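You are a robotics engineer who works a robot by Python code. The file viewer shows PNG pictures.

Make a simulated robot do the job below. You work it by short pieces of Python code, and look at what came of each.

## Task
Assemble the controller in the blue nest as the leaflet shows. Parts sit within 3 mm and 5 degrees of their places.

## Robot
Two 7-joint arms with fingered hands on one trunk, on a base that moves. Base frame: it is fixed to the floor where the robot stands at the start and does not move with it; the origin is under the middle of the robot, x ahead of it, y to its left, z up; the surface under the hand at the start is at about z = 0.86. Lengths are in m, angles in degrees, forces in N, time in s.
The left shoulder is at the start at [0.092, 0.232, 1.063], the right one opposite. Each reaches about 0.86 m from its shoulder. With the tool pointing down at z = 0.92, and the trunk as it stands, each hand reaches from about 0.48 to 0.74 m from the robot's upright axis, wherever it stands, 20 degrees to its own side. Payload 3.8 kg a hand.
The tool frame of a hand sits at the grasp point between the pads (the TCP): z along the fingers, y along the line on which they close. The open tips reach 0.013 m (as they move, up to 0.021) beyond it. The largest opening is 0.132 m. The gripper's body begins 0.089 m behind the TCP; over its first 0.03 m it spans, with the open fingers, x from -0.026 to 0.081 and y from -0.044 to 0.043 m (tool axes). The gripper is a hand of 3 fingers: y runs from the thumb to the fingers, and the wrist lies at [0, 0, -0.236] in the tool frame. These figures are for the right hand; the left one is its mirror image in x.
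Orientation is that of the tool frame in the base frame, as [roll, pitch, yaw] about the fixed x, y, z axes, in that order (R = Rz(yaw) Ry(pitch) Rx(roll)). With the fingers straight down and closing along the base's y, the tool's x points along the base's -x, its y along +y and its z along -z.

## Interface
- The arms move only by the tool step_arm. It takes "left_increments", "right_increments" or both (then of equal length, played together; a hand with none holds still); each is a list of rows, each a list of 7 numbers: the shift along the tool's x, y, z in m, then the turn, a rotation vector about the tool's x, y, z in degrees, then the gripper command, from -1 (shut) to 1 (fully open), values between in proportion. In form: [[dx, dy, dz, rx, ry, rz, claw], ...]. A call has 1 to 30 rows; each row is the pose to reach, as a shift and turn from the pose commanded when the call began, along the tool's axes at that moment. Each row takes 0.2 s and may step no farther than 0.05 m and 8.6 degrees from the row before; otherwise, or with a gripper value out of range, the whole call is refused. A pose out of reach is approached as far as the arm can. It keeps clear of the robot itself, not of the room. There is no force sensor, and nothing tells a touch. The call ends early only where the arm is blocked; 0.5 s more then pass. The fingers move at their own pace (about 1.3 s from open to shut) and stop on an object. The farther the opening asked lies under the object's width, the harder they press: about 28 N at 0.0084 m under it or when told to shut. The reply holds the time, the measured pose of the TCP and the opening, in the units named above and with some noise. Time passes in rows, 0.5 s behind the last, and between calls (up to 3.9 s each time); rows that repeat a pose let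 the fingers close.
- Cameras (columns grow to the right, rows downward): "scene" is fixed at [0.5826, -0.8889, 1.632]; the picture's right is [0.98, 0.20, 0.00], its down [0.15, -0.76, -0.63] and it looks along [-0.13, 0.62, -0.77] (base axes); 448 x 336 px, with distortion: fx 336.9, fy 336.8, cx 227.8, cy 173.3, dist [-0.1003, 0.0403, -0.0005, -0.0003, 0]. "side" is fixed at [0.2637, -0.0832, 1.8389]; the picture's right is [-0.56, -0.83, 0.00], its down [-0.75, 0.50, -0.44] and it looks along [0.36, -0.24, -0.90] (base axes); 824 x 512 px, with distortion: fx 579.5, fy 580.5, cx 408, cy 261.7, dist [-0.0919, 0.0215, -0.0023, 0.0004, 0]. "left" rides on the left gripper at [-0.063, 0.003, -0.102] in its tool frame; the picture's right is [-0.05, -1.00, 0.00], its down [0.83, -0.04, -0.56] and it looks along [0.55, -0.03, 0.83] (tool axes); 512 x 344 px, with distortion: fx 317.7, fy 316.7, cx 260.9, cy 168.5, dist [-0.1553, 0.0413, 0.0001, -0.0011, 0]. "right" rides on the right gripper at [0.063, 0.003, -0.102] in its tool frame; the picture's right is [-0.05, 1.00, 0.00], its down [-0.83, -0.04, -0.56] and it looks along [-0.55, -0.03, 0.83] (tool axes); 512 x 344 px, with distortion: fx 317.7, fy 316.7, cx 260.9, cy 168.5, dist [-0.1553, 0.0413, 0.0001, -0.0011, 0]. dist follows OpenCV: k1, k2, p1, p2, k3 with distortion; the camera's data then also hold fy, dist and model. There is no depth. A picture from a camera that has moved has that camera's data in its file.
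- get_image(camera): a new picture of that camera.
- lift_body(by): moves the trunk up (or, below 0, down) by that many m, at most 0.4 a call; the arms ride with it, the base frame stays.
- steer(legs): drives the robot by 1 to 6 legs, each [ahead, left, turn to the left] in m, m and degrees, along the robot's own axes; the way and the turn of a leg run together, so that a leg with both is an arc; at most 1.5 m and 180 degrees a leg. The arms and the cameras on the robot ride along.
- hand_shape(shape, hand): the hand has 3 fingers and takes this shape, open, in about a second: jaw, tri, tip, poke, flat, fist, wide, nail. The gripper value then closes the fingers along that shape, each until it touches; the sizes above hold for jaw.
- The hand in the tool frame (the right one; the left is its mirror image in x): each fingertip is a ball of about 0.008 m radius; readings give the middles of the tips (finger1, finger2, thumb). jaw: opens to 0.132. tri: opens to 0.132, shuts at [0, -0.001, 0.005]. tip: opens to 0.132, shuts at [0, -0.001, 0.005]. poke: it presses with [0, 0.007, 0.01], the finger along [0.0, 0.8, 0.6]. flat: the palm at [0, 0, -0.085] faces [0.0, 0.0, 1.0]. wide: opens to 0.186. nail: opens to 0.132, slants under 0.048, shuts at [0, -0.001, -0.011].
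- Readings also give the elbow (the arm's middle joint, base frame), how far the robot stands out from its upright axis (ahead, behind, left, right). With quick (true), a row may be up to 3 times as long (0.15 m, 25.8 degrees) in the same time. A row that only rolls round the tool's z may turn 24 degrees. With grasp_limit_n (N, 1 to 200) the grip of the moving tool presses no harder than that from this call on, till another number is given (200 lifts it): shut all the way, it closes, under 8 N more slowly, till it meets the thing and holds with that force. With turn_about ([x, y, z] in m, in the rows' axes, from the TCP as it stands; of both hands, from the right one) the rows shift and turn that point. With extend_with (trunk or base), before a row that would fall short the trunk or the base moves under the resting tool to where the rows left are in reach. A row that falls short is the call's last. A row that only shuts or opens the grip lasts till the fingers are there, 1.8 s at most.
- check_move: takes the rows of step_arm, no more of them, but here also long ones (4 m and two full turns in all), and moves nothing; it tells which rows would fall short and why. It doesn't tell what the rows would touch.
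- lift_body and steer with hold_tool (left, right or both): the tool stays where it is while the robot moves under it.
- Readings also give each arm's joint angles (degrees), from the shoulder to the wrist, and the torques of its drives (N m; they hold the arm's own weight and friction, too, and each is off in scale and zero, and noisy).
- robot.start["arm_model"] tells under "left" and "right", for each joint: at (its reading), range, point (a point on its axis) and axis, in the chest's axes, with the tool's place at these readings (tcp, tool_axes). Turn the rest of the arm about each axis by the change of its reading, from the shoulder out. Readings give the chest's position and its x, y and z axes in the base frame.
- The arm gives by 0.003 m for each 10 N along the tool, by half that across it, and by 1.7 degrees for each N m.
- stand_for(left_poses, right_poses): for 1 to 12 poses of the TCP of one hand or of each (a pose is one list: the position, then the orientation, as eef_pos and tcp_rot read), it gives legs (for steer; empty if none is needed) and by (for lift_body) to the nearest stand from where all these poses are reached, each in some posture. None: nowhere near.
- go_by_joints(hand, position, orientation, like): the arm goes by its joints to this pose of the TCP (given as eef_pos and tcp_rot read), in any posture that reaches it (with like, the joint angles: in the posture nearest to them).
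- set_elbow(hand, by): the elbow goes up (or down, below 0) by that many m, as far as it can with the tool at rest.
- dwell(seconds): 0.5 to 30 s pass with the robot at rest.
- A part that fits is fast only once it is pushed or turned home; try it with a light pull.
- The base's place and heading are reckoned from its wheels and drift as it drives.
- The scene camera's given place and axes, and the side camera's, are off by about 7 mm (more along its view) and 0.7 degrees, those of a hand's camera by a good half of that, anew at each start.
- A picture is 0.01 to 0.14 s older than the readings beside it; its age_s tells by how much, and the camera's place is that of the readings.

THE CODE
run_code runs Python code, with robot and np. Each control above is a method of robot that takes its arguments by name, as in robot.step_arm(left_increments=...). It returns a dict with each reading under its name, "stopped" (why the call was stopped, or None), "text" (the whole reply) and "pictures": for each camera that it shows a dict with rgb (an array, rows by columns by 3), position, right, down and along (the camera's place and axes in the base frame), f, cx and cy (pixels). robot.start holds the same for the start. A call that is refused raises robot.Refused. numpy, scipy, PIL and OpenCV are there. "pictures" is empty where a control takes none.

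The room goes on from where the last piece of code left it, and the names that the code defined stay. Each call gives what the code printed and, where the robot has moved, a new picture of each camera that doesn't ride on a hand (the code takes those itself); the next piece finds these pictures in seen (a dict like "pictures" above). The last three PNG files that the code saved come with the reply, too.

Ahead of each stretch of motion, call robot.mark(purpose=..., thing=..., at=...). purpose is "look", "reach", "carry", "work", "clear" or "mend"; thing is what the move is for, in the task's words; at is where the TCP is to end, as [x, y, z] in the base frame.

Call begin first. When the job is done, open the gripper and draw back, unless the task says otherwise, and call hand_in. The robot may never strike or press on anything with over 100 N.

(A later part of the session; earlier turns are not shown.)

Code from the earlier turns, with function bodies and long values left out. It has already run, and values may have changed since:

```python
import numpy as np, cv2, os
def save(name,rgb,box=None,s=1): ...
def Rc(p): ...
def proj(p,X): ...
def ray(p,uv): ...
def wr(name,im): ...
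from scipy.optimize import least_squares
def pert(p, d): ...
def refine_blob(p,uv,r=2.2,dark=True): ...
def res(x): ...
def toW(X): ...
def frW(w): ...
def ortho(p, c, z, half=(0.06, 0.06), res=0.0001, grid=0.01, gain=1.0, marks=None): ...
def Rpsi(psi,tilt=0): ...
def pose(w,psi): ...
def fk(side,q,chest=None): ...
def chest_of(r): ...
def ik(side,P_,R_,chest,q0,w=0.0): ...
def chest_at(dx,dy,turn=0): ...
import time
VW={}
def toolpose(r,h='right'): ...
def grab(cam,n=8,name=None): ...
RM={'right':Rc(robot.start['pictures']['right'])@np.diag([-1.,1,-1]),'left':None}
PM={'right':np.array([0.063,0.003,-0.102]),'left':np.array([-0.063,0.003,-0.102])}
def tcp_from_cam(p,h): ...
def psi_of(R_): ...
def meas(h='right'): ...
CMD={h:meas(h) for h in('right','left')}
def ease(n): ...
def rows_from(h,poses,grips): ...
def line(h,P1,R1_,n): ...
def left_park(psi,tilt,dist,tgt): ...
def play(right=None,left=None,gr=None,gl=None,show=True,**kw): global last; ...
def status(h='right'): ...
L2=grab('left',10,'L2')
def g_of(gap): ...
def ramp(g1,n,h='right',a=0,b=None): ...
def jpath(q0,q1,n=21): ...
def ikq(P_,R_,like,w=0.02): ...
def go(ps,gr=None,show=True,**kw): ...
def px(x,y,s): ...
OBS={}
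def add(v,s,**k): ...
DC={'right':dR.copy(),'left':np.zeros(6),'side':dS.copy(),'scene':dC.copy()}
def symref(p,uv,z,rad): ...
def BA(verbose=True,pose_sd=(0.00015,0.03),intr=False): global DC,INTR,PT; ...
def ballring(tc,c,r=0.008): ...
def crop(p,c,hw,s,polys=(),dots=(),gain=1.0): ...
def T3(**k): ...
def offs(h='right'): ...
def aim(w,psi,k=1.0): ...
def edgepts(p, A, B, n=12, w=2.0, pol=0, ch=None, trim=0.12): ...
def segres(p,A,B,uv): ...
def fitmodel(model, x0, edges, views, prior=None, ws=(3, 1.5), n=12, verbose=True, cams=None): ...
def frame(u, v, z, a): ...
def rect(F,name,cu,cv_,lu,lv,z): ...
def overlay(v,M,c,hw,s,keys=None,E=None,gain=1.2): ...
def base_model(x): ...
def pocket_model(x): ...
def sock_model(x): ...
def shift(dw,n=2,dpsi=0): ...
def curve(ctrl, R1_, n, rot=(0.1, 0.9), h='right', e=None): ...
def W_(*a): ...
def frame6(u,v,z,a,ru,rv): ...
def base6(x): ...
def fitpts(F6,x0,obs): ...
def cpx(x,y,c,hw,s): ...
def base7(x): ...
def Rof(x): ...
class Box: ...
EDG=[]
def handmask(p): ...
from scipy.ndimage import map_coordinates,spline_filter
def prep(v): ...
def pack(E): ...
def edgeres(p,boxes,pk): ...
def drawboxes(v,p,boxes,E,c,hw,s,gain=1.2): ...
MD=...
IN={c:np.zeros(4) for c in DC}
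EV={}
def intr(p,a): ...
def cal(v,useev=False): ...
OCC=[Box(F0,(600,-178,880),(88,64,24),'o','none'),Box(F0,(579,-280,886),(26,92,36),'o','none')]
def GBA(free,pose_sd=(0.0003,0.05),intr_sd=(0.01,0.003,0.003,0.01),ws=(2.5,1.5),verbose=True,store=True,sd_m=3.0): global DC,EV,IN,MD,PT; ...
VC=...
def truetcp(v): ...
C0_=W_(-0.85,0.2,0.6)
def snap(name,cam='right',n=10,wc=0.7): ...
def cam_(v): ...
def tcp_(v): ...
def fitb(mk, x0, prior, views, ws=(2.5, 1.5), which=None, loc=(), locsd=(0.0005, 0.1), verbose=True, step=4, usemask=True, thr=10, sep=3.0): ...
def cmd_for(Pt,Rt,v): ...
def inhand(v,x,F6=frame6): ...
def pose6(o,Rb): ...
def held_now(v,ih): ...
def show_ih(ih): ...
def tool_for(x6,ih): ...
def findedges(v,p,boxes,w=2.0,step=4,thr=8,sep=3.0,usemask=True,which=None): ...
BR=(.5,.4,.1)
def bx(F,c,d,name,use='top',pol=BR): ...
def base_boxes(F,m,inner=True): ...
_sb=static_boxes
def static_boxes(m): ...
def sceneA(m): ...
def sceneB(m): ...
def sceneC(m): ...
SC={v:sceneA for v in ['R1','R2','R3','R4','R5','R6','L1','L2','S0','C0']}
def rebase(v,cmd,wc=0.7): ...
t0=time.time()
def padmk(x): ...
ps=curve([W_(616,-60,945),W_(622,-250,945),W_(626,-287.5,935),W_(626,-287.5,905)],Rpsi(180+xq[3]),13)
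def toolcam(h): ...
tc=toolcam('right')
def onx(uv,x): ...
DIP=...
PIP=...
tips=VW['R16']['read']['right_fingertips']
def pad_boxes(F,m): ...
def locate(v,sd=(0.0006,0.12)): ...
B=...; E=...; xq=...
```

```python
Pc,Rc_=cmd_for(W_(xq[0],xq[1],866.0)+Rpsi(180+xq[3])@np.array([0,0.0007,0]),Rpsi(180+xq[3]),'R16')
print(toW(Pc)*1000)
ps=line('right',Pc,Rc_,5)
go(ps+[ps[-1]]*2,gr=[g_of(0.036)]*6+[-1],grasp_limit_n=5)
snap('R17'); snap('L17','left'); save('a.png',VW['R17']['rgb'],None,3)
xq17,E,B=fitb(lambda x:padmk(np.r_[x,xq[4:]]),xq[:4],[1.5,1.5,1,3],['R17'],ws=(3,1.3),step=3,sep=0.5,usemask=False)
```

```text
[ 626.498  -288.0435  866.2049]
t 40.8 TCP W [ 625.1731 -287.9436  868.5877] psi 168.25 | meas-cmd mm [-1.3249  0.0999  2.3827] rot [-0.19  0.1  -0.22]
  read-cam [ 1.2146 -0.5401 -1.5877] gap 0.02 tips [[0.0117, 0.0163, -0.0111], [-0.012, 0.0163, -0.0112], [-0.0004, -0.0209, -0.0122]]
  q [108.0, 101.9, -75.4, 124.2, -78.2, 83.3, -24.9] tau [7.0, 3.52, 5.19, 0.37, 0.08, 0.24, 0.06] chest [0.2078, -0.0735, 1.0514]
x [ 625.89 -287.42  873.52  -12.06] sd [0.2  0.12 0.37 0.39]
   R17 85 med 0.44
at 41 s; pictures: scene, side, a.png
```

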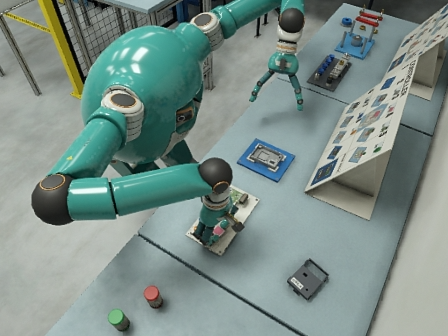

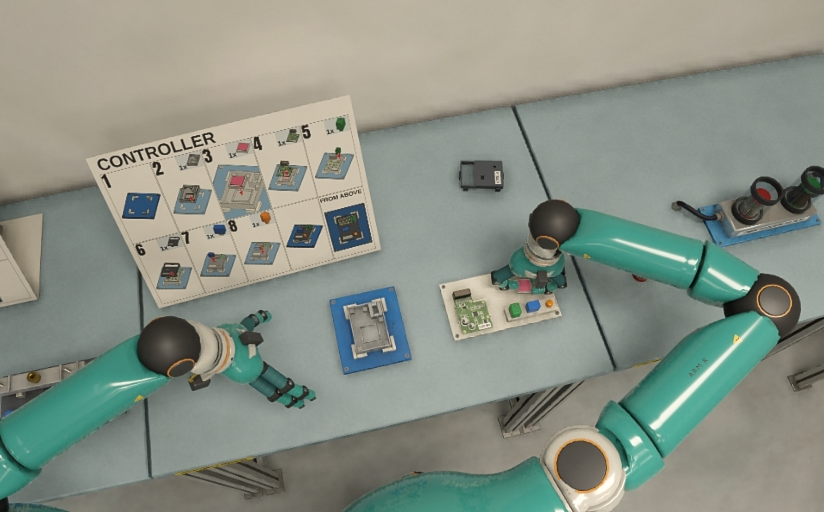

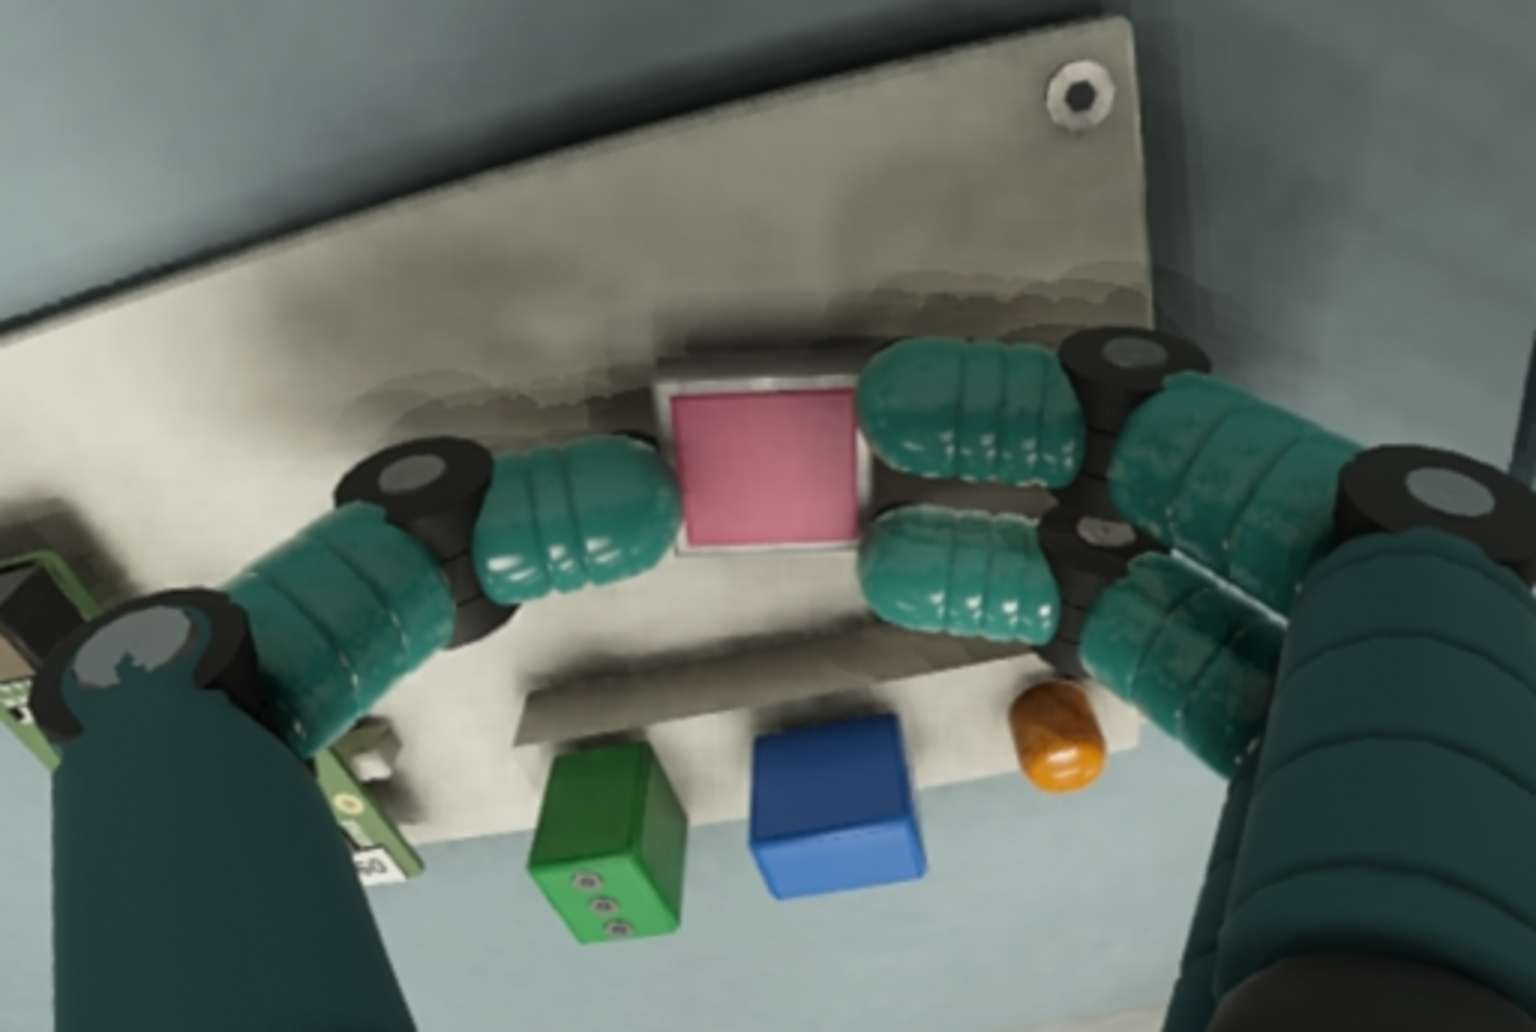

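```python
robot.mark(purpose='carry',thing='pink pad',at=[float(a) for a in W_(603.3,4,878)])
P0,R0_=CMD['right']
go([(P0+W_(0,0,dz),R0_) for dz in(3,9,16)])
snap('R18'); save('a.png',VW['R18']['rgb'],None,3)
def padmk6(x): return pad_boxes(frame6(*x),[24.9,24.9,7.5,22])
x17,E,B=fitb(padmk6,np.r_[xq17,0,0],[1.5,1.5,1,3,1,1],['R17'],ws=(1.5,),step=3,sep=0.5,usemask=True); ihp=inhand('R17',x17); show_ih(ihp)
x18,E,B=fitb(padmk6,held_now('R18',ihp),[1.5,1.5,1,3,2,2],['R18'],ws=(3,1.3),step=3,sep=0.5,usemask=True); show_ih(inhand('R18',x18))
wr('b.png',np.hstack([crop(VW['R17'],(256,155),(60,50),7),drawboxes('R18',cam_('R18'),B,E['R18'],(256,155),(60,50),7,1.0)]))
```

```text
t 41.7 TCP W [ 624.4545 -287.4652  882.5389] psi 168.31 | meas-cmd mm [-2.0436  0.5782  0.334 ] rot [-0.14  0.04 -0.16]
  read-cam [ 1.4665 -1.1976 -0.6389] gap 0.019 tips [[0.0117, 0.0163, -0.0111], [-0.012, 0.0163, -0.0112], [-0.0004, -0.0209, -0.0122]]
  q [109.3, 102.3, -73.9, 123.6, -76.5, 85.6, -25.3] tau [7.22, 3.87, 5.14, 0.0, 0.09, 0.21, 0.09] chest [0.2079, -0.0736, 1.0513]
x [ 626.08 -287.8   874.    -11.87   -0.43    0.1 ] sd [0.42 0.22 0.76 0.48 0.83 0.71]
   R17 65 med 0.40 
in hand [ 0.58 -0.16 -6.66] [-0.23 -0.37  0.12]
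x [ 625.97 -287.61  889.19  -12.     -0.42    0.08] sd [0.33 0.08 0.57 0.83 1.41 0.63]
   R18 74 med 0.33 
in hand [ 0.67 -0.24 -6.46] [-0.29 -0.41  0.31]
at 42 s; pictures: scene, side, a.png, b.png
```

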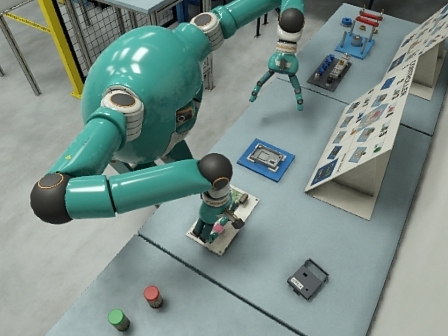

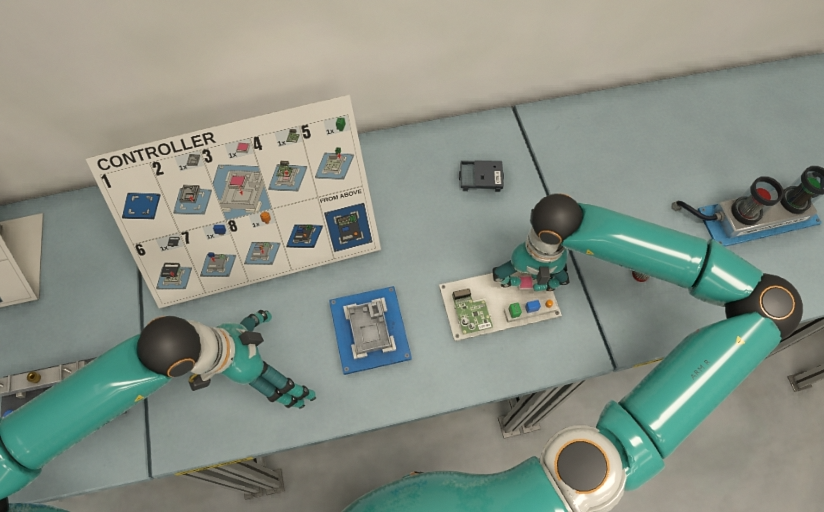

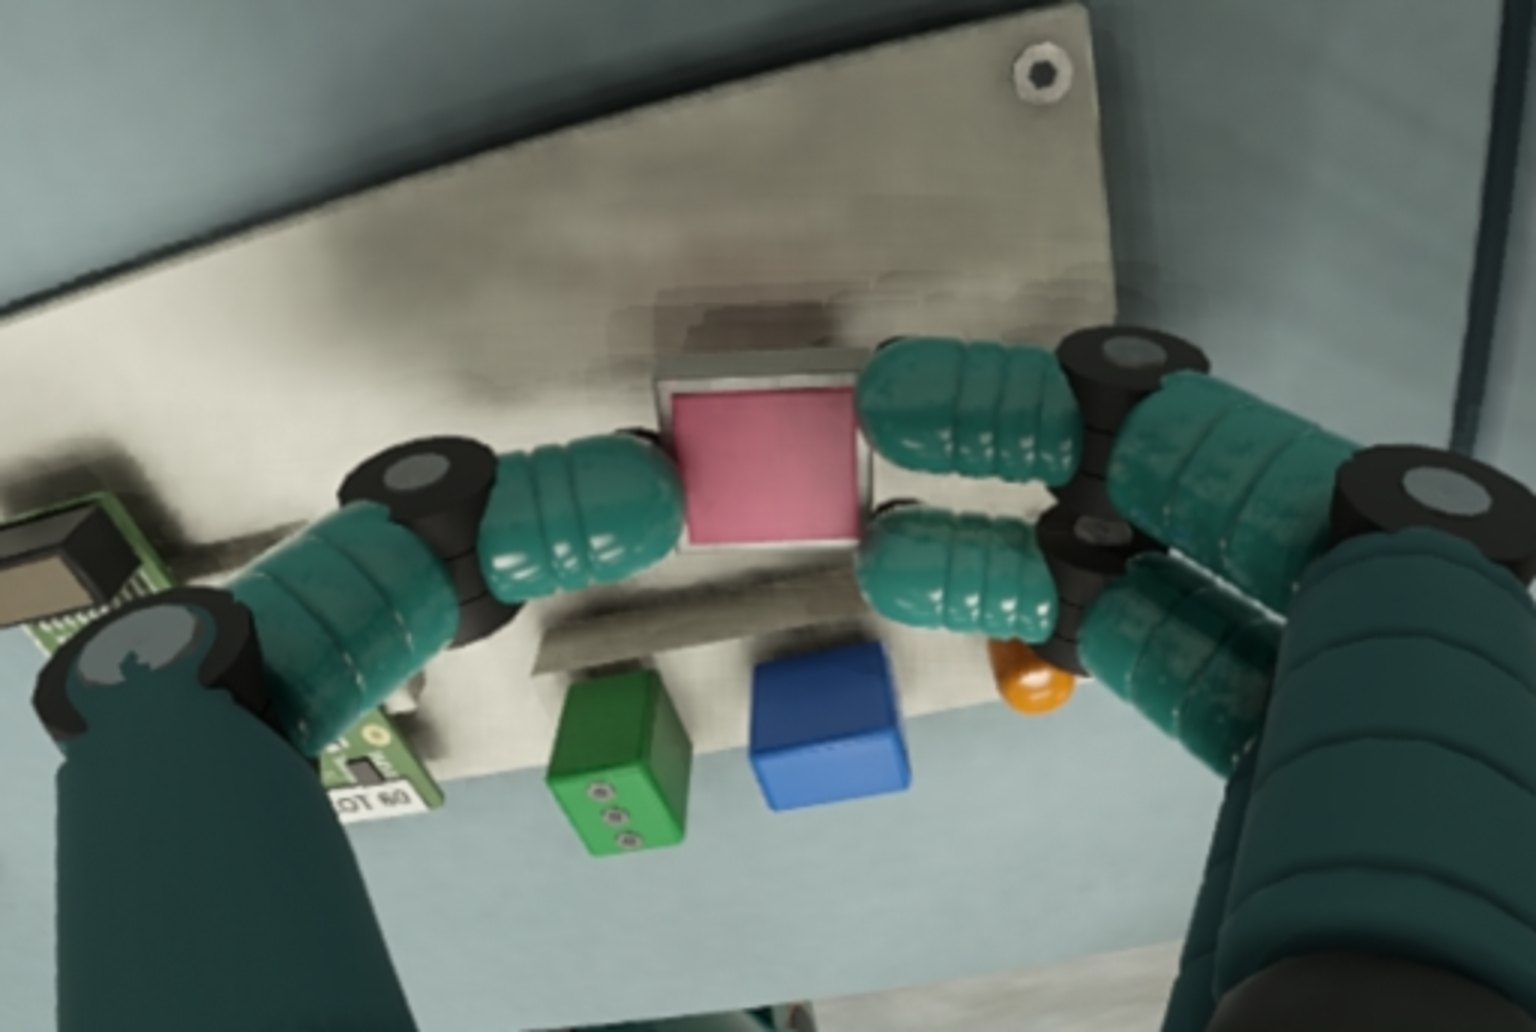

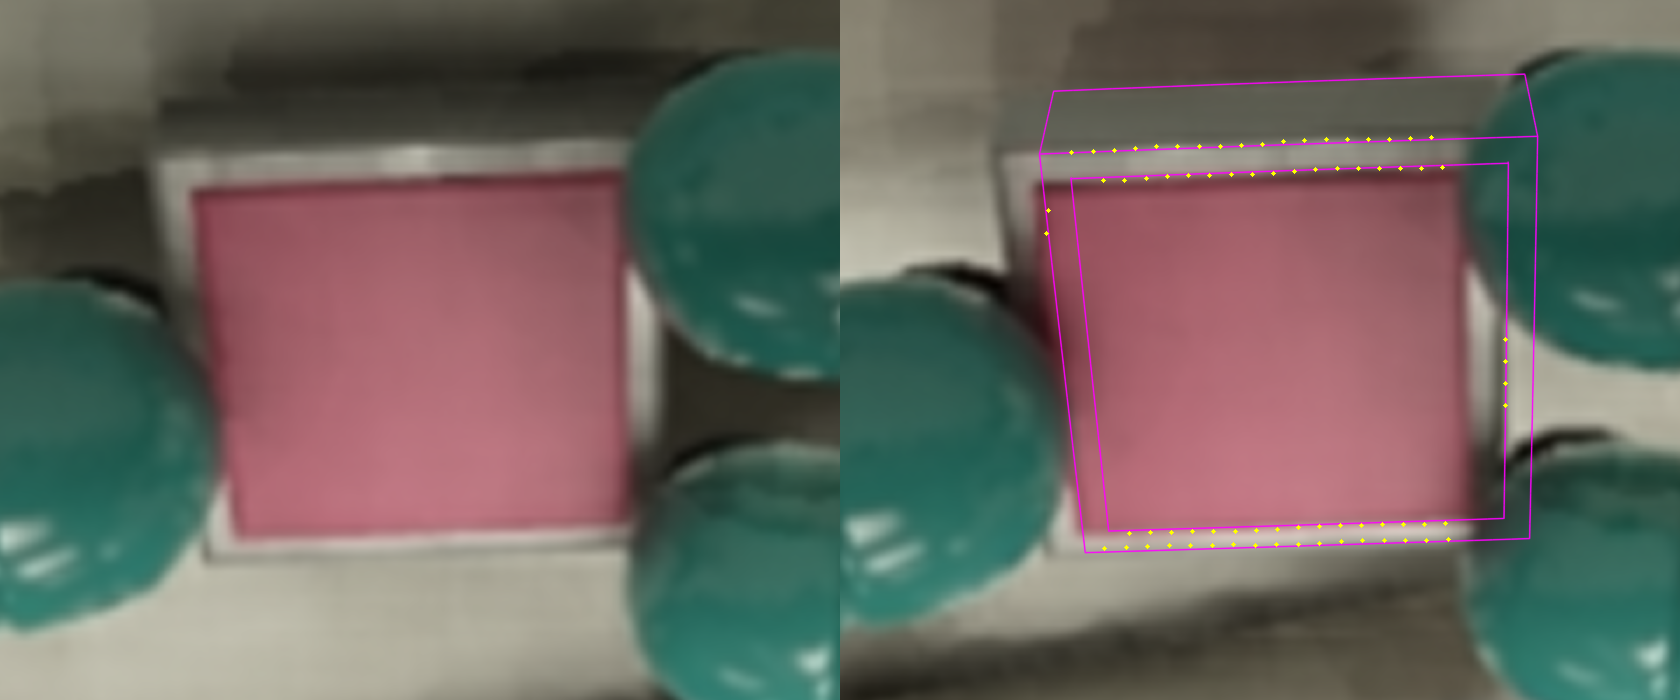

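```python
def pad_boxes(F,m):
    return [bx(F,(0,0,-m[2]/2),(m[0],m[1],m[2]),'pad',pol=BR),bx(F,(0,0,0.0),(m[3],m[3],0.4),'pink',pol=(0.3,-0.9,-0.3))]
ih0=(np.array([0.6,-2.2,-6.5])/1000,np.diag([1.,-1,-1]))
x18,E,B=fitb(padmk6,held_now('R18',ih0),[1.5,1.5,0.7,3,1,1],['R18'],ws=(2,1.3),step=3,sep=0.5,usemask=False); ihp=inhand('R18',x18); show_ih(ihp)
wr('b.png',drawboxes('R18',cam_('R18'),B,E['R18'],(256,155),(60,50),7,1.0))
Fc=frame(MD['Cu'],MD['Cv'],MD['Cz'],MD['Ca']); pk=toW(Fc((MD['pu'],MD['pv'],0)))*1000; print(pk)
ihp=(ihp[0],np.diag([1.,-1,-1]))
Pt,Rt=tool_for([pk[0],pk[1],MD['Cz']+12,MD['Ca']-90,0,0],ihp); Pc=Pt-C0_; print(toW(Pc)*1000,psi_of(Rt))
go(curve([W_(626,-288,922),W_(620,-240,922),Pc+W_(0,-40,30),Pc+W_(0,0,28),Pc],Rt,17,(0.15,0.85)))
snap('R19'); snap('L19','left'); save('a.png',VW['R19']['rgb'],None,3)
wr('c.png',crop(VW['L19'],(256,160),(100,70),6)[::-1,::-1])
```

```text
x [ 626.   -285.59  888.42  -11.95   -0.24    0.6 ] sd [0.2  0.06 0.34 0.37 0.69 0.44]
   R18 100 med 0.23 
in hand [ 0.3  -2.22 -5.7 ] [-0.11 -0.93  0.26]
[603.3225   4.0031 884.6791]
[601.9486   4.1029 890.3761] 89.87585481396334
t 45.5 TCP W [602.7826   4.523  891.7972] psi 89.91 | meas-cmd mm [0.834  0.42   1.4212] rot [0.18 0.01 0.04]
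  read-cam [ 0.3843 -0.0716 -0.5972] gap 0.0189 tips [[0.0117, 0.0163, -0.0111], [-0.012, 0.0163, -0.0112], [-0.0004, -0.0209, -0.0122]]
  q [127.0, 52.5, -79.8, 113.6, -76.3, 85.8, 94.4] tau [12.95, 3.68, 5.61, 0.12, -0.04, 0.12, 0.11] chest [0.2088, -0.074, 1.0505]
at 45 s; pictures: scene, side, b.png, a.png, c.png
```

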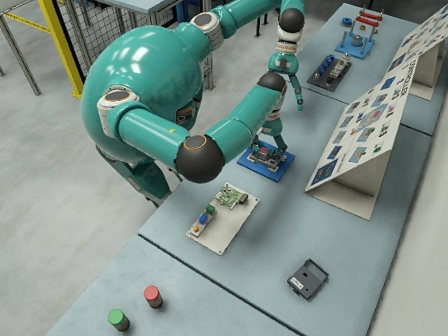

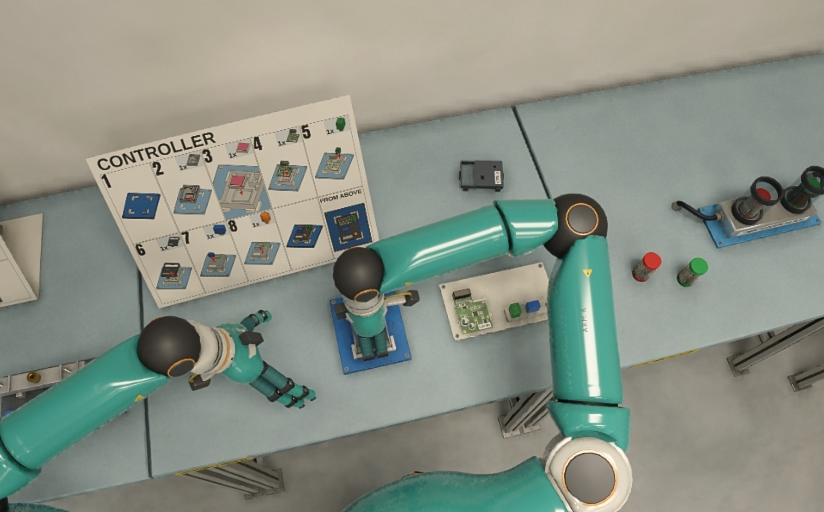

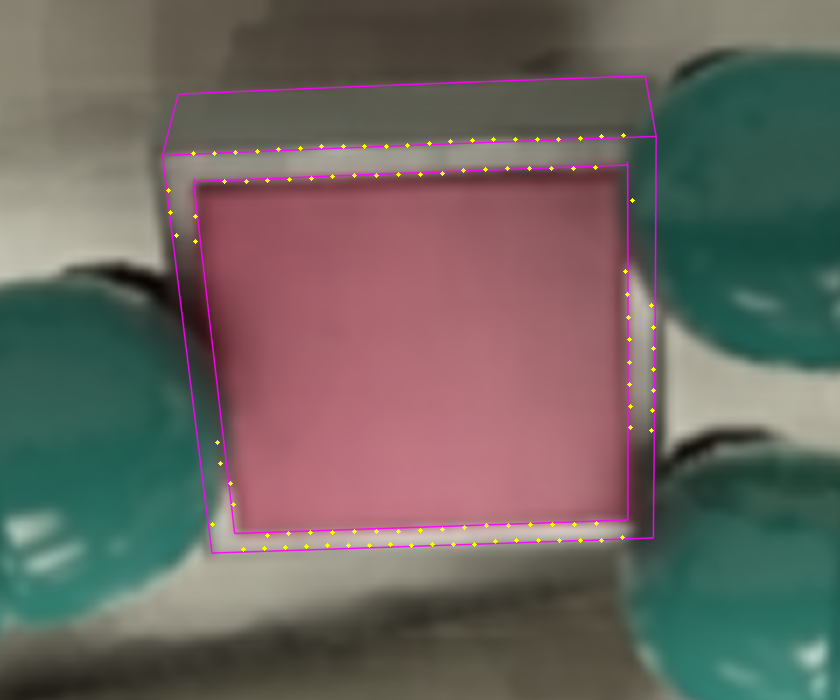

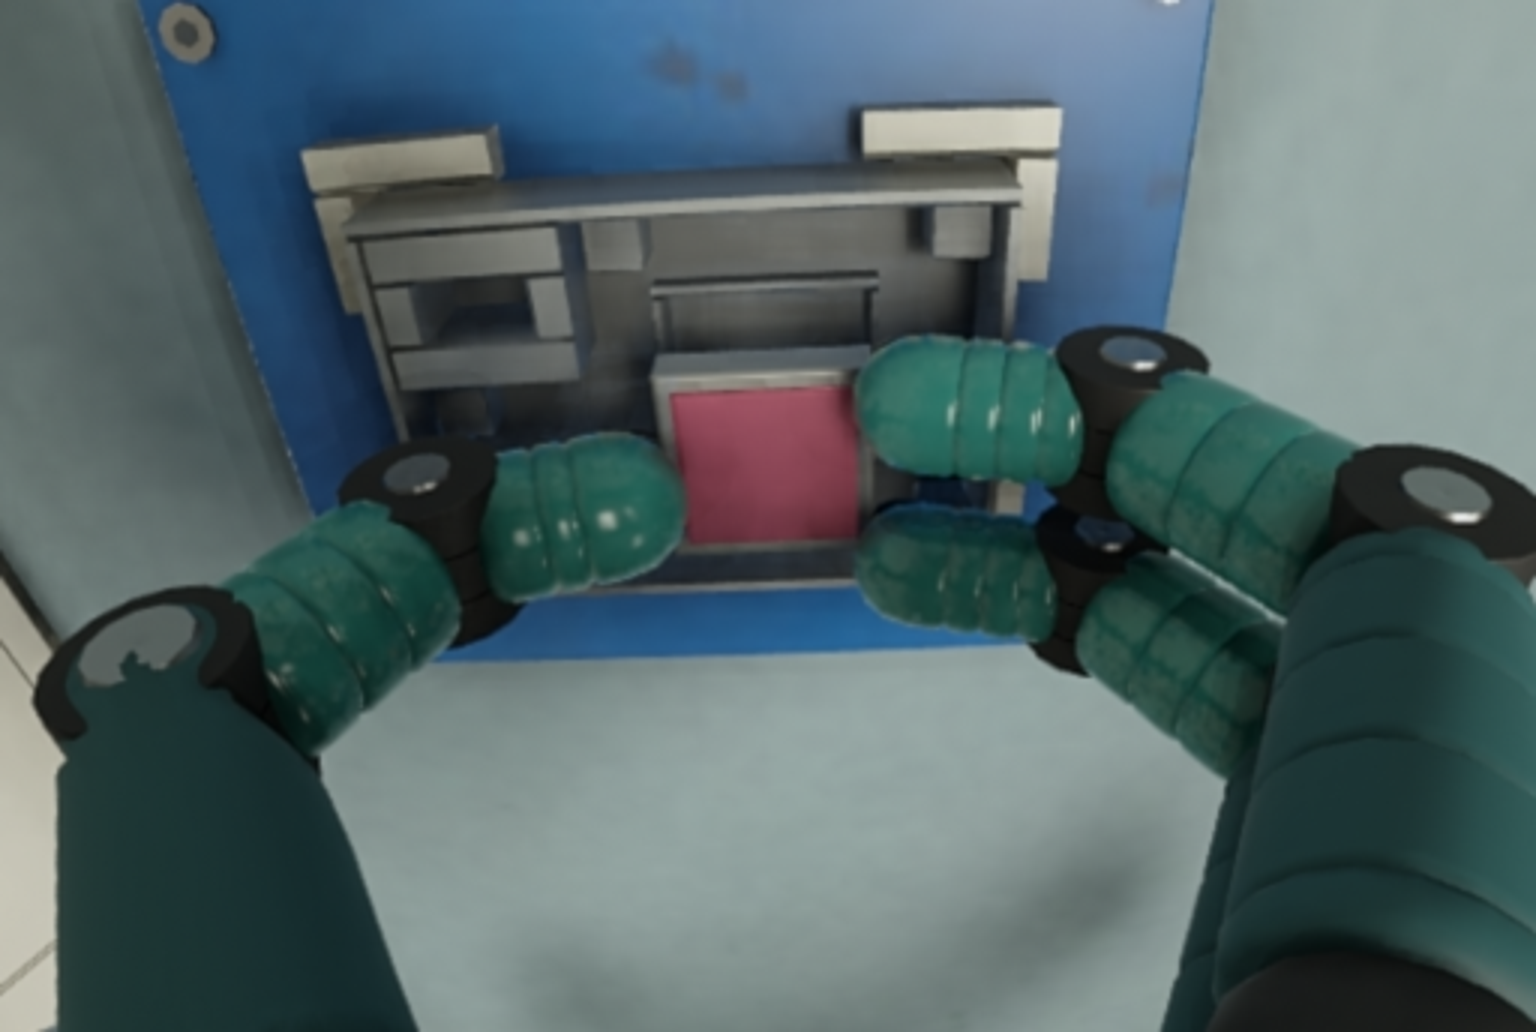

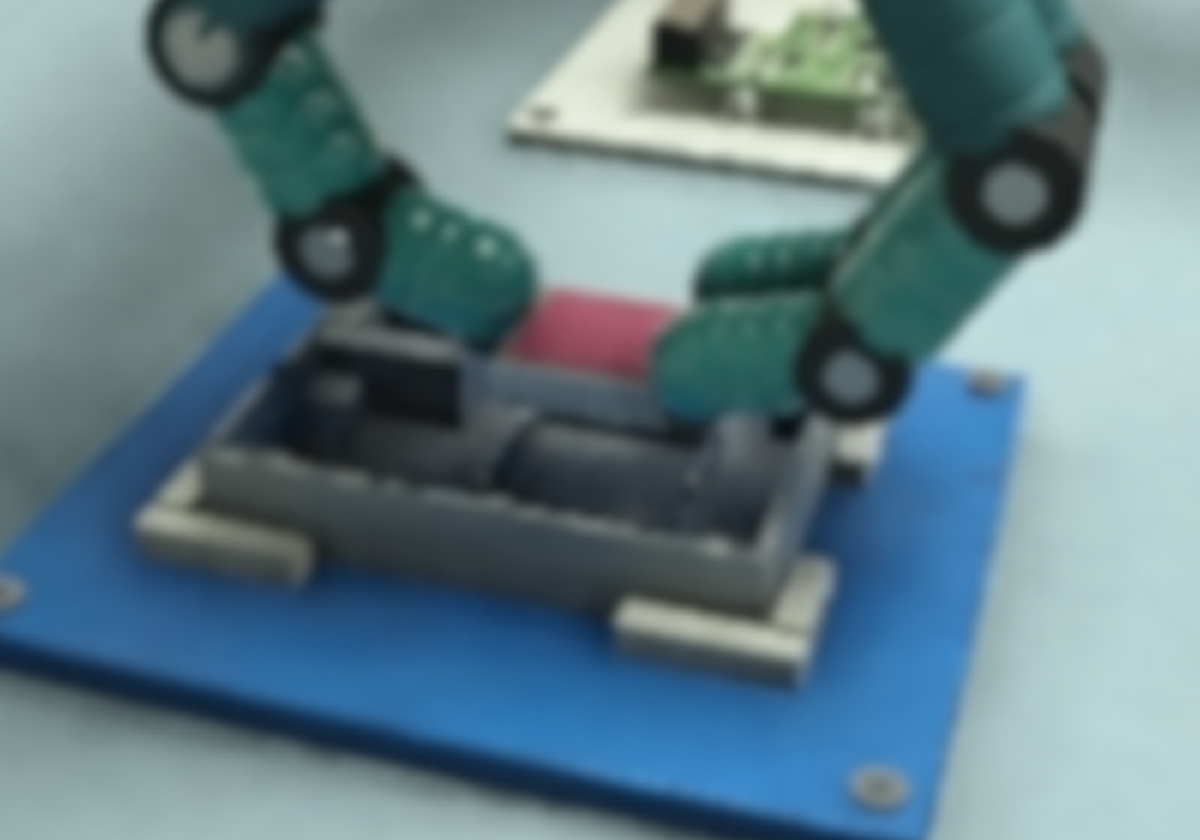

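```python
def fixleft(v,ref='L15'):
    for k in('position','right','down','along'): VW[v][k]=VW[ref][k].copy()
    EV[v]=EV[ref].copy()
def Cpose(): return [MD['Cu'],MD['Cv'],MD['Cz'],MD['Ca']]
fixleft('L19')
xp0=held_now('R19',ihp)
def mk(x): return static_boxes(MD)+base_boxes(frame(*x[:4]),MD)+OCC+padmk6(x[4:])
x19,E,B=fitb(mk,np.r_[Cpose(),xp0],[0.2,0.2,0.05,0.2,1,1,0.7,2,1,1],['R19','L19'],ws=(2.2,1.3),loc=('R19','L19'),locsd=(0.0006,0.12),step=3,sep=2.5)
show_ih(inhand('R19',x19[4:]*1) if 0 else inhand('R19',x19[4:])); print('TCP',toW(tcp_('R19')[0])*1000,'pocket',toW(frame(*x19[:4])((MD['pu'],MD['pv'],0)))*1000)
wr('a.png',drawboxes('R19',cam_('R19'),B,E['R19'],(235,115),(145,100),5))
wr('b.png',drawboxes('L19',cam_('L19'),B,E['L19'],(256,160),(90,60),7,1.5)[::-1,::-1])
```

```text
x [613.33   3.93 884.72  -0.09 603.52   3.78 897.95 -90.25  -0.2    2.5 ] sd [0.06 0.05 0.06 0.07 0.11 0.37 0.61 0.64 0.94 0.71]
   R19 614 med 0.17 [ 0.52  0.57  0.12  0.1  -0.05 -0.04]
   L19 151 med 0.26 [ 0.09 -0.04  0.   -0.05 -0.01  0.04]
in hand [ 0.96 -2.31 -6.62] [-0.25 -2.42  0.17]
TCP [601.2172   4.7525 891.332 ] pocket [603.3269   3.9357 884.7197]
at 45 s; pictures: a.png, b.png
```

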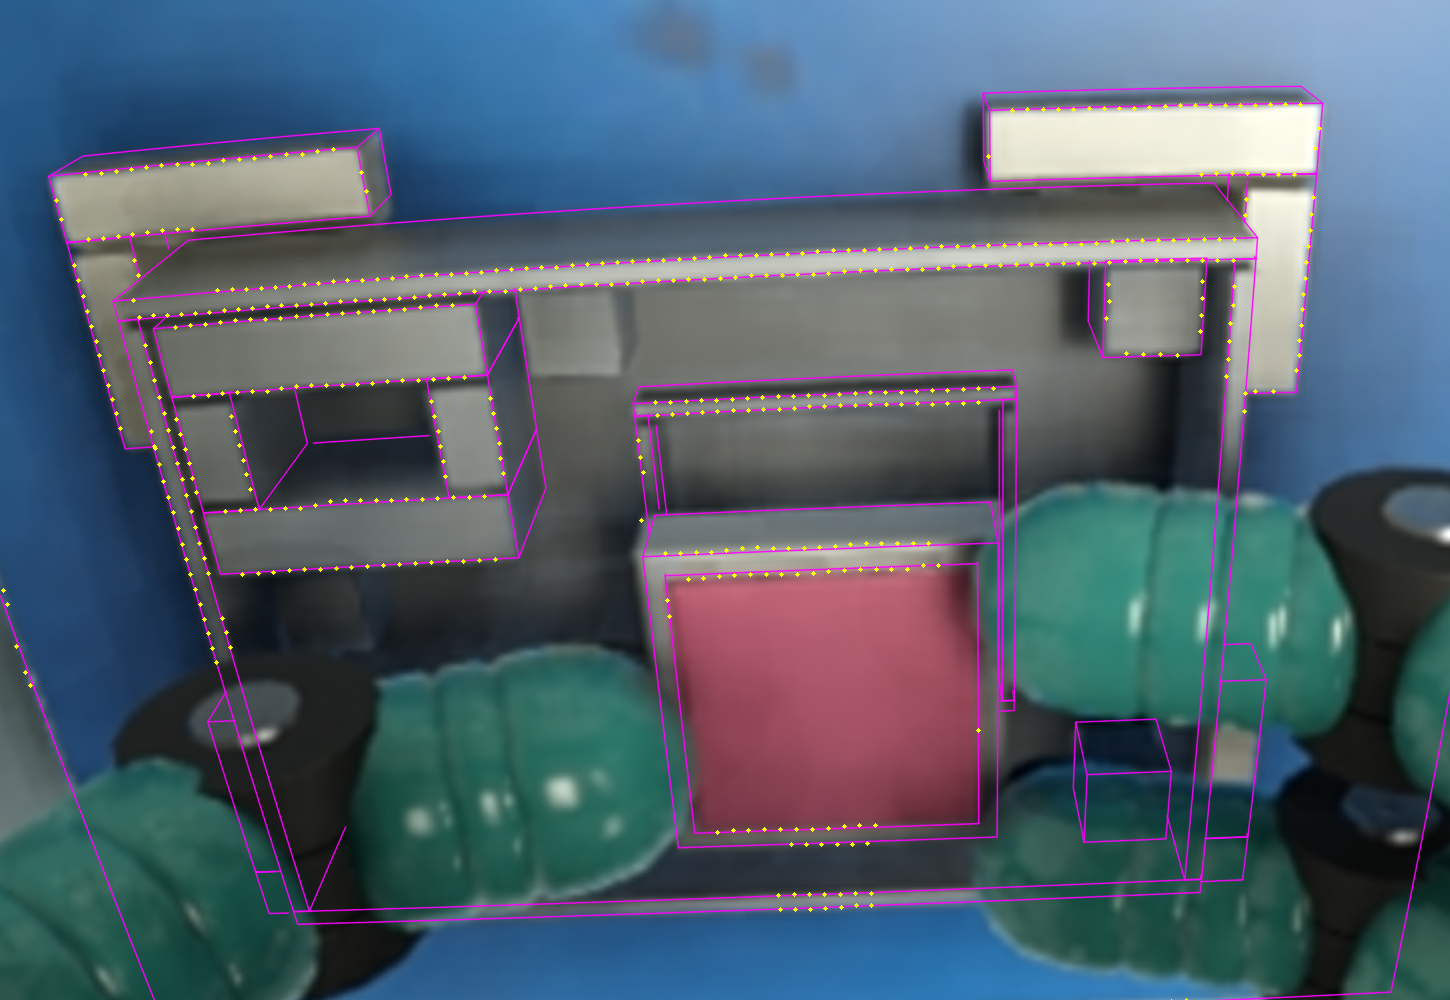

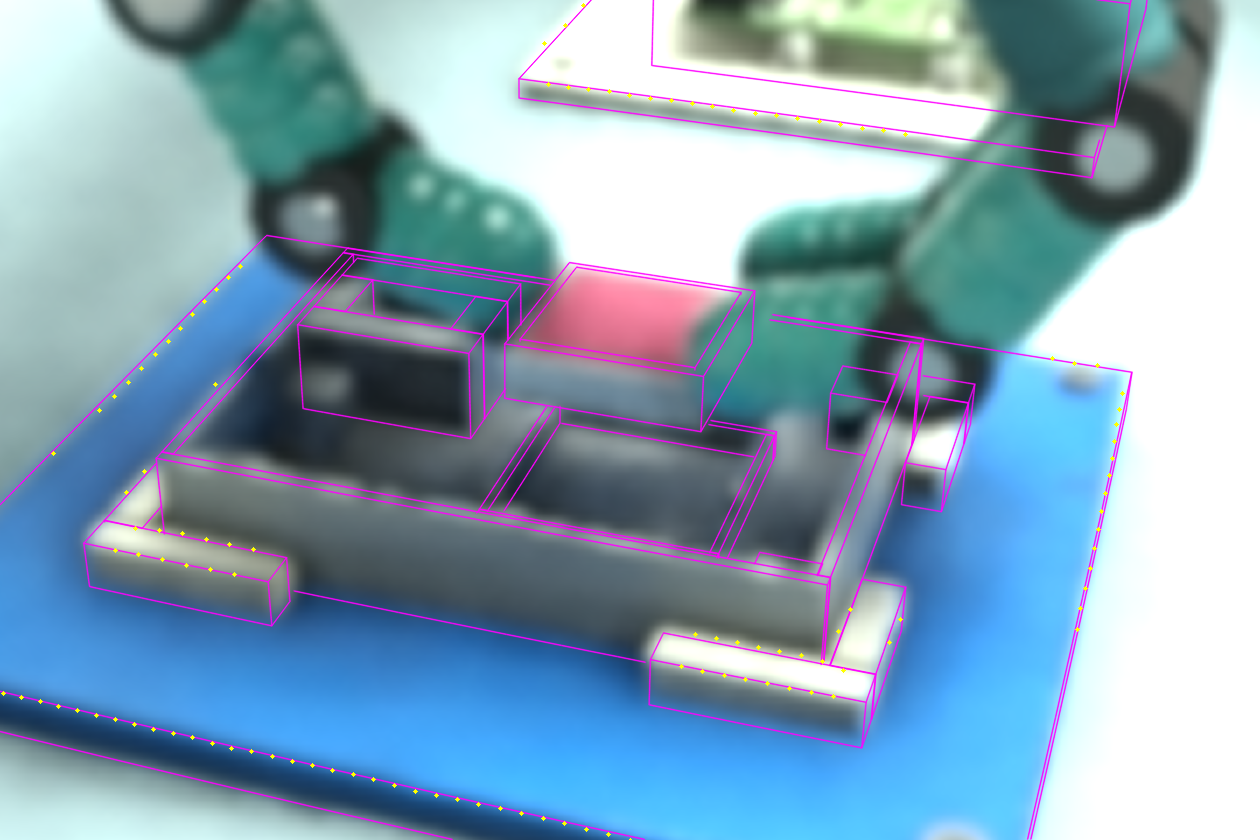

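```python
add('R17',3,tFR=(1080,96),s1=(587,881),s2=(603,905),s3=(619,929),g2=(347,803))
add('R18',3,tFR=(1042,74),s1=(600,792),s2=(614,816),s3=(628,840),g2=(376,735))
for v in('R17','R18'): locate(v); print(toW(tcp_(v)[0])*1000)
x17,E,B=fitb(padmk6,held_now('R17',ihp),[1.5,1.5,0.7,3,1,1],['R17'],ws=(2,1.3),step=3,sep=0.5,usemask=False); show_ih(inhand('R17',x17)); print('before',xq[:4])
```

```text
loc R17 [-0.58  0.23  0.17 -0.03 -0.01 -0.08] res [-0.1 -0.   0.1 -0.   0.1  1.1 -0.1 -0.2  0.1 -0. ]
[ 625.3317 -287.2077  867.356 ]
loc R18 [-0.02 -0.07 -0.06  0.   -0.04 -0.02] res [-0.1  0.   0.1 -0.2  0.2  0.9  0.1  0.  -0.3 -0.2]
[ 625.4057 -287.6529  882.7359]
x [ 626.29 -285.06  873.82  -11.25   -0.6     0.16] sd [0.17 0.06 0.29 0.32 0.69 0.4 ]
   R17 104 med 0.27 
in hand [ 0.53 -2.28 -6.47] [-0.45 -0.41 -0.44]
before [ 625.7445 -287.3397  873.7944  -11.8602]
at 45 s; pictures: none, as the robot has not moved
```

```python
go(shift((0.4,-0.2,-12.4),4,0.1))
snap('R20'); snap('L20','left'); fixleft('L20')
ihp2=(np.array([0.6,-2.3,-6.2])/1000,np.diag([1.,-1,-1]))
x20,E,B=fitb(mk,np.r_[Cpose(),held_now('R20',ihp2)],[0.3,0.3,0.05,0.3,1,1,0.4,2,0.7,0.7],['R20','L20'],ws=(2.2,1.3),loc=('R20','L20'),locsd=(0.0006,0.12),step=3,sep=2.5)
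show_ih(inhand('R20',x20[4:])); print('TCP',toW(tcp_('R20')[0])*1000,'pocket',toW(frame(*x20[:4])((MD['pu'],MD['pv'],0)))*1000)
wr('a.png',drawboxes('R20',cam_('R20'),B,E['R20'],(255,135),(100,70),7))
wr('b.png',np.vstack([drawboxes('L20',cam_('L20'),B,E['L20'],(256,160),(80,40),8,1.5)[::-1,::-1],crop(VW['L20'],(256,160),(80,40),8,gain=1.5)[::-1,::-1]]))
```

```text
t 46.5 TCP W [601.2485   5.1019 878.4107] psi 89.93 | meas-cmd mm [-1.1     1.199   0.4346] rot [ 0.19 -0.05 -0.04]
  read-cam [ 2.1409 -0.6723 -0.4107] gap 0.0189 tips [[0.0117, 0.0163, -0.0111], [-0.012, 0.0163, -0.0112], [-0.0004, -0.0209, -0.0122]]
  q [127.2, 52.5, -81.8, 114.0, -77.1, 84.0, 94.5] tau [12.87, 3.99, 5.63, 0.54, -0.13, 0.12, 0.08] chest [0.208, -0.0755, 1.0495]
x [613.31   3.96 884.71  -0.12 603.89   3.57 885.31 -90.49  -0.07   2.62] sd [0.06 0.05 0.05 0.08 0.1  0.3  0.51 0.58 0.68 0.65]
   R20 644 med 0.19 [ 0.08  0.4  -0.02  0.08 -0.1  -0.07]
   L20 143 med 0.22 [ 0.11  0.1  -0.23 -0.05  0.    0.02]
in hand [ 0.97 -2.34 -6.63] [-0.24 -2.52  0.44]
TCP [601.5705   4.5631 878.6761] pocket [603.3093   3.9707 884.7084]
at 47 s; pictures: scene, side, a.png, b.png
```

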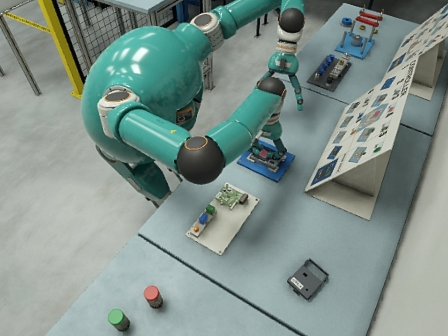

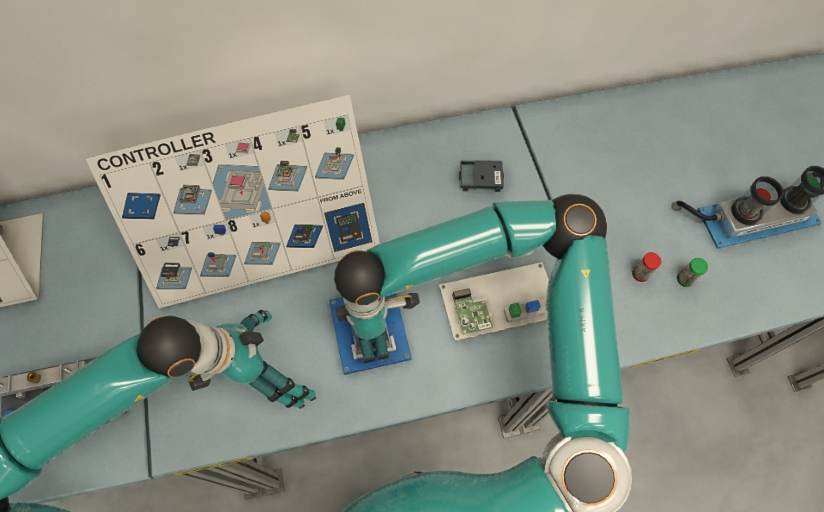

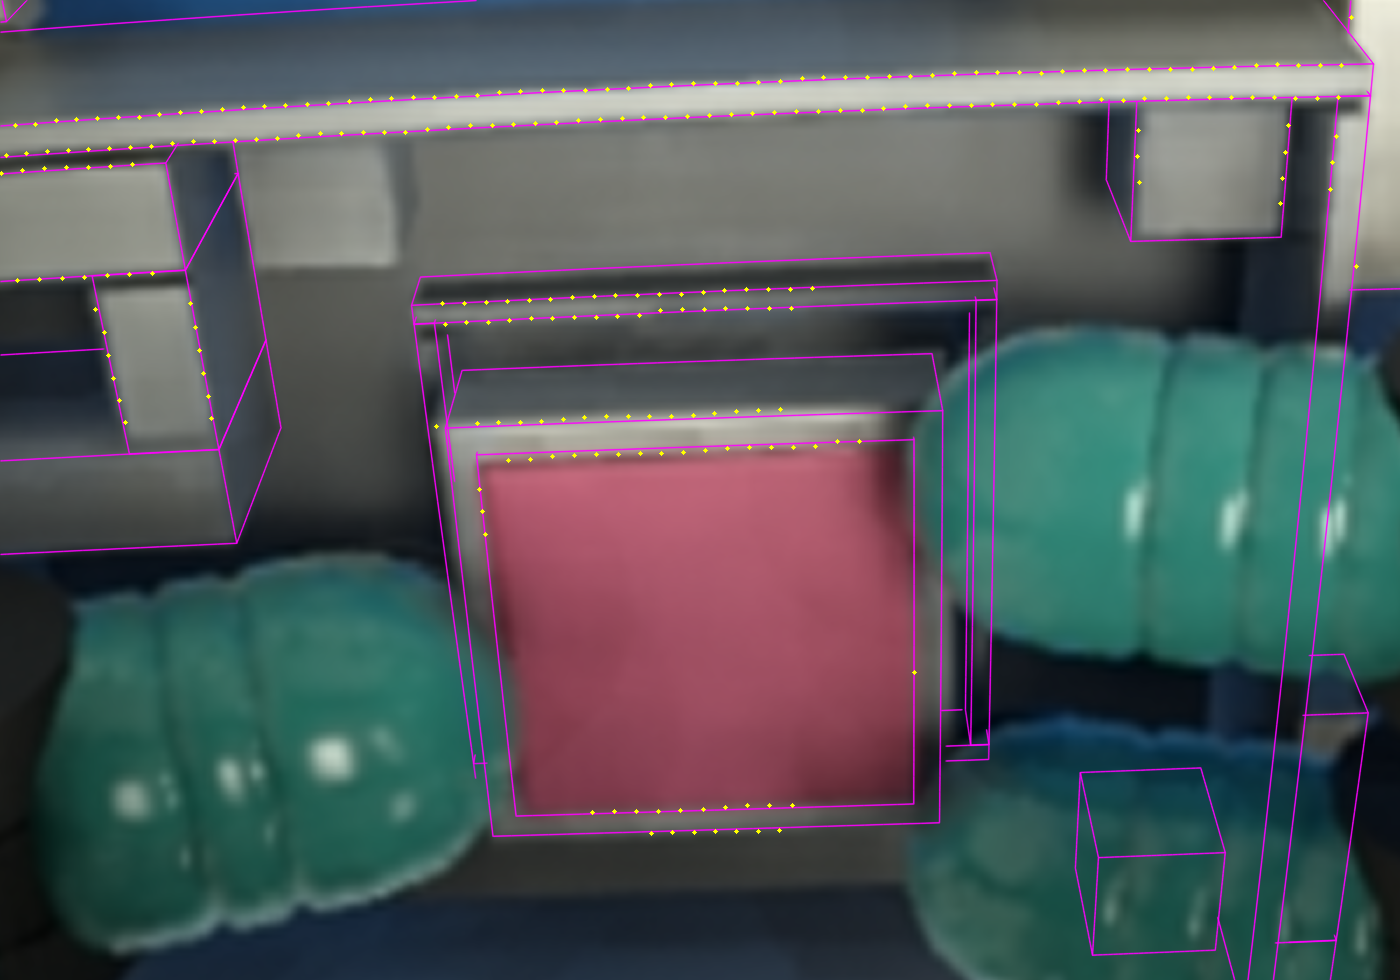

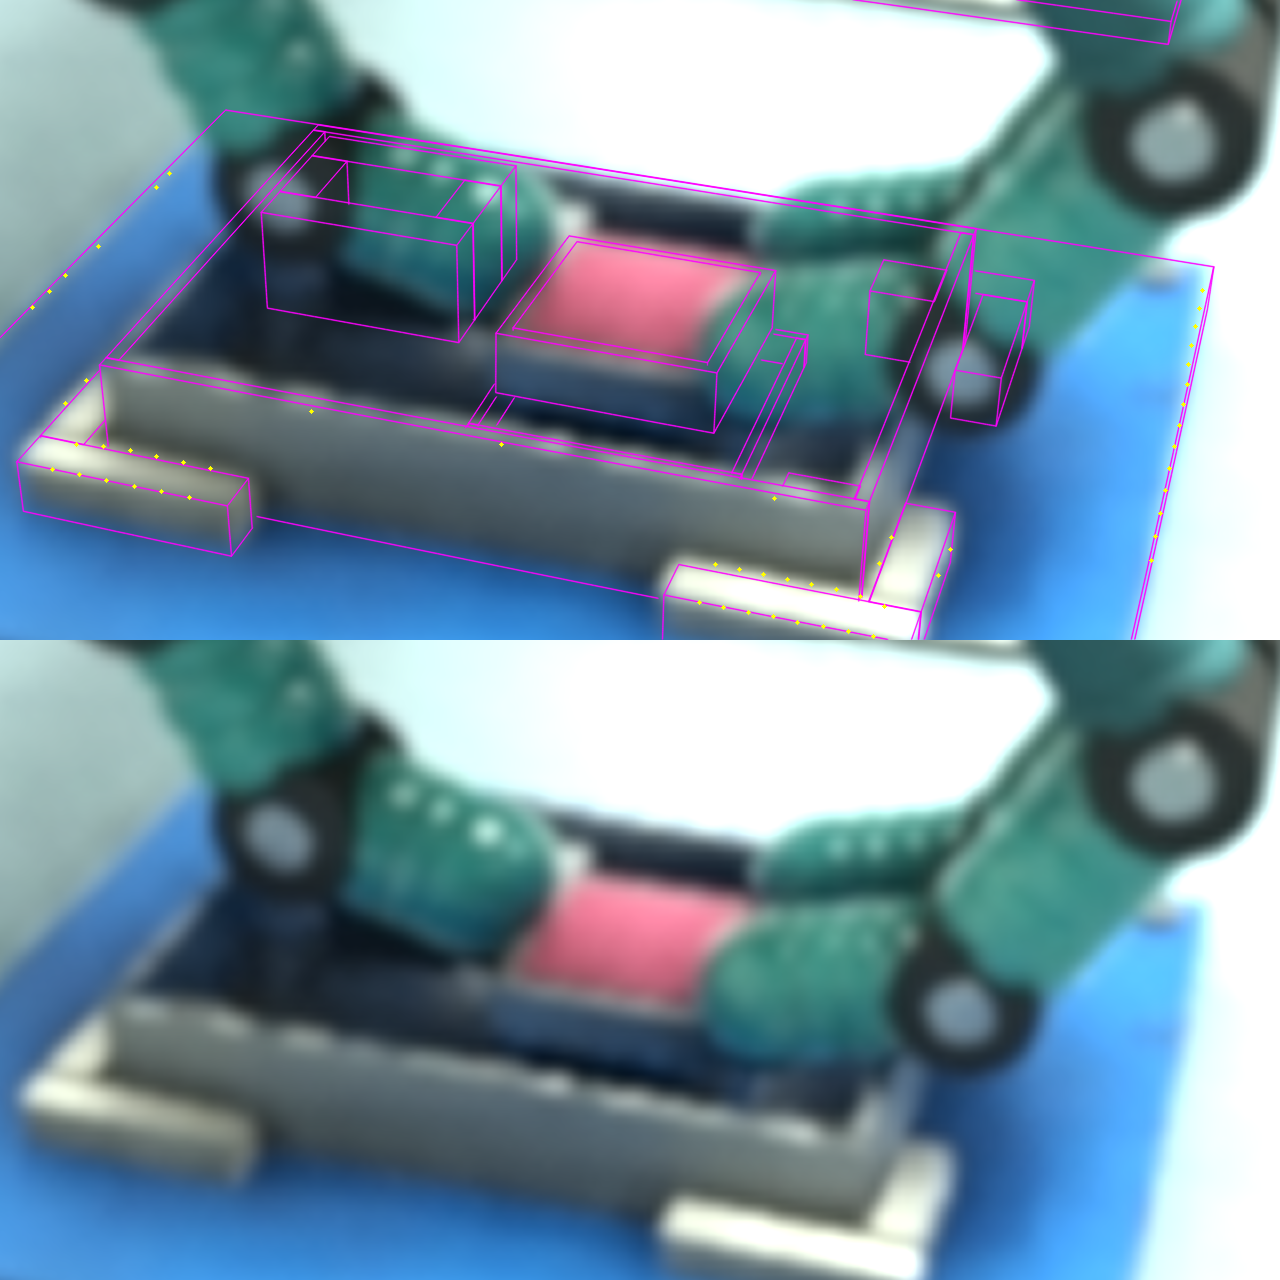

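```python
ps=shift((0,0.2,-0.4),1,0.2)
go(ps*3,gr=[-1,g_of(0.0255),g_of(0.0255)])
snap('R21'); snap('L21','left'); fixleft('L21')
xp0=[603.3,4,884.7-5.2,-90.1,0,0]
x21,E,B=fitb(mk,np.r_[Cpose(),xp0],[0.5,0.5,0.05,0.5,1,1,1,2,1,1],['R21','L21'],ws=(2.5,1.3),loc=('R21','L21'),locsd=(0.0006,0.12),step=3,sep=2.5)
wr('a.png',np.vstack([drawboxes('R21',cam_('R21'),B,E['R21'],(255,135),(100,55),6),crop(VW['R21'],(255,135),(100,55),6,gain=1.5)]))
wr('b.png',np.vstack([drawboxes('L21',cam_('L21'),B,E['L21'],(256,160),(80,40),7,1.5)[::-1,::-1],crop(VW['L21'],(256,160),(80,40),7,gain=1.5)[::-1,::-1]]))
```

```text
t 47.9 TCP W [602.6415   4.603  878.568 ] psi 89.82 | meas-cmd mm [0.2929 0.5001 0.9919] rot [ 0.25  0.09 -0.35]
  read-cam [ 1.0922 -0.791  -0.968 ] gap 0.0243 tips [[0.0115, 0.0185, -0.0113], [-0.0122, 0.0186, -0.0115], [-0.0005, -0.023, -0.0121]]
  q [127.1, 52.5, -81.8, 114.0, -77.1, 83.9, 94.4] tau [12.84, 2.87, 5.27, 0.66, 0.27, 0.16, 0.09] chest [0.208, -0.0755, 1.0495]
x [613.3    3.99 884.7   -0.13 602.74   2.8  880.7  -90.29  -0.18   1.16] sd [0.06 0.05 0.05 0.08 0.21 0.63 1.1  0.68 0.96 1.08]
   R21 664 med 0.20 [ 0.31  0.07  0.2   0.13 -0.09 -0.19]
   L21 145 med 0.19 [ 0.12 -0.11 -0.13 -0.06 -0.03 -0.02]
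at 48 s; pictures: scene, side, a.png, b.png
```

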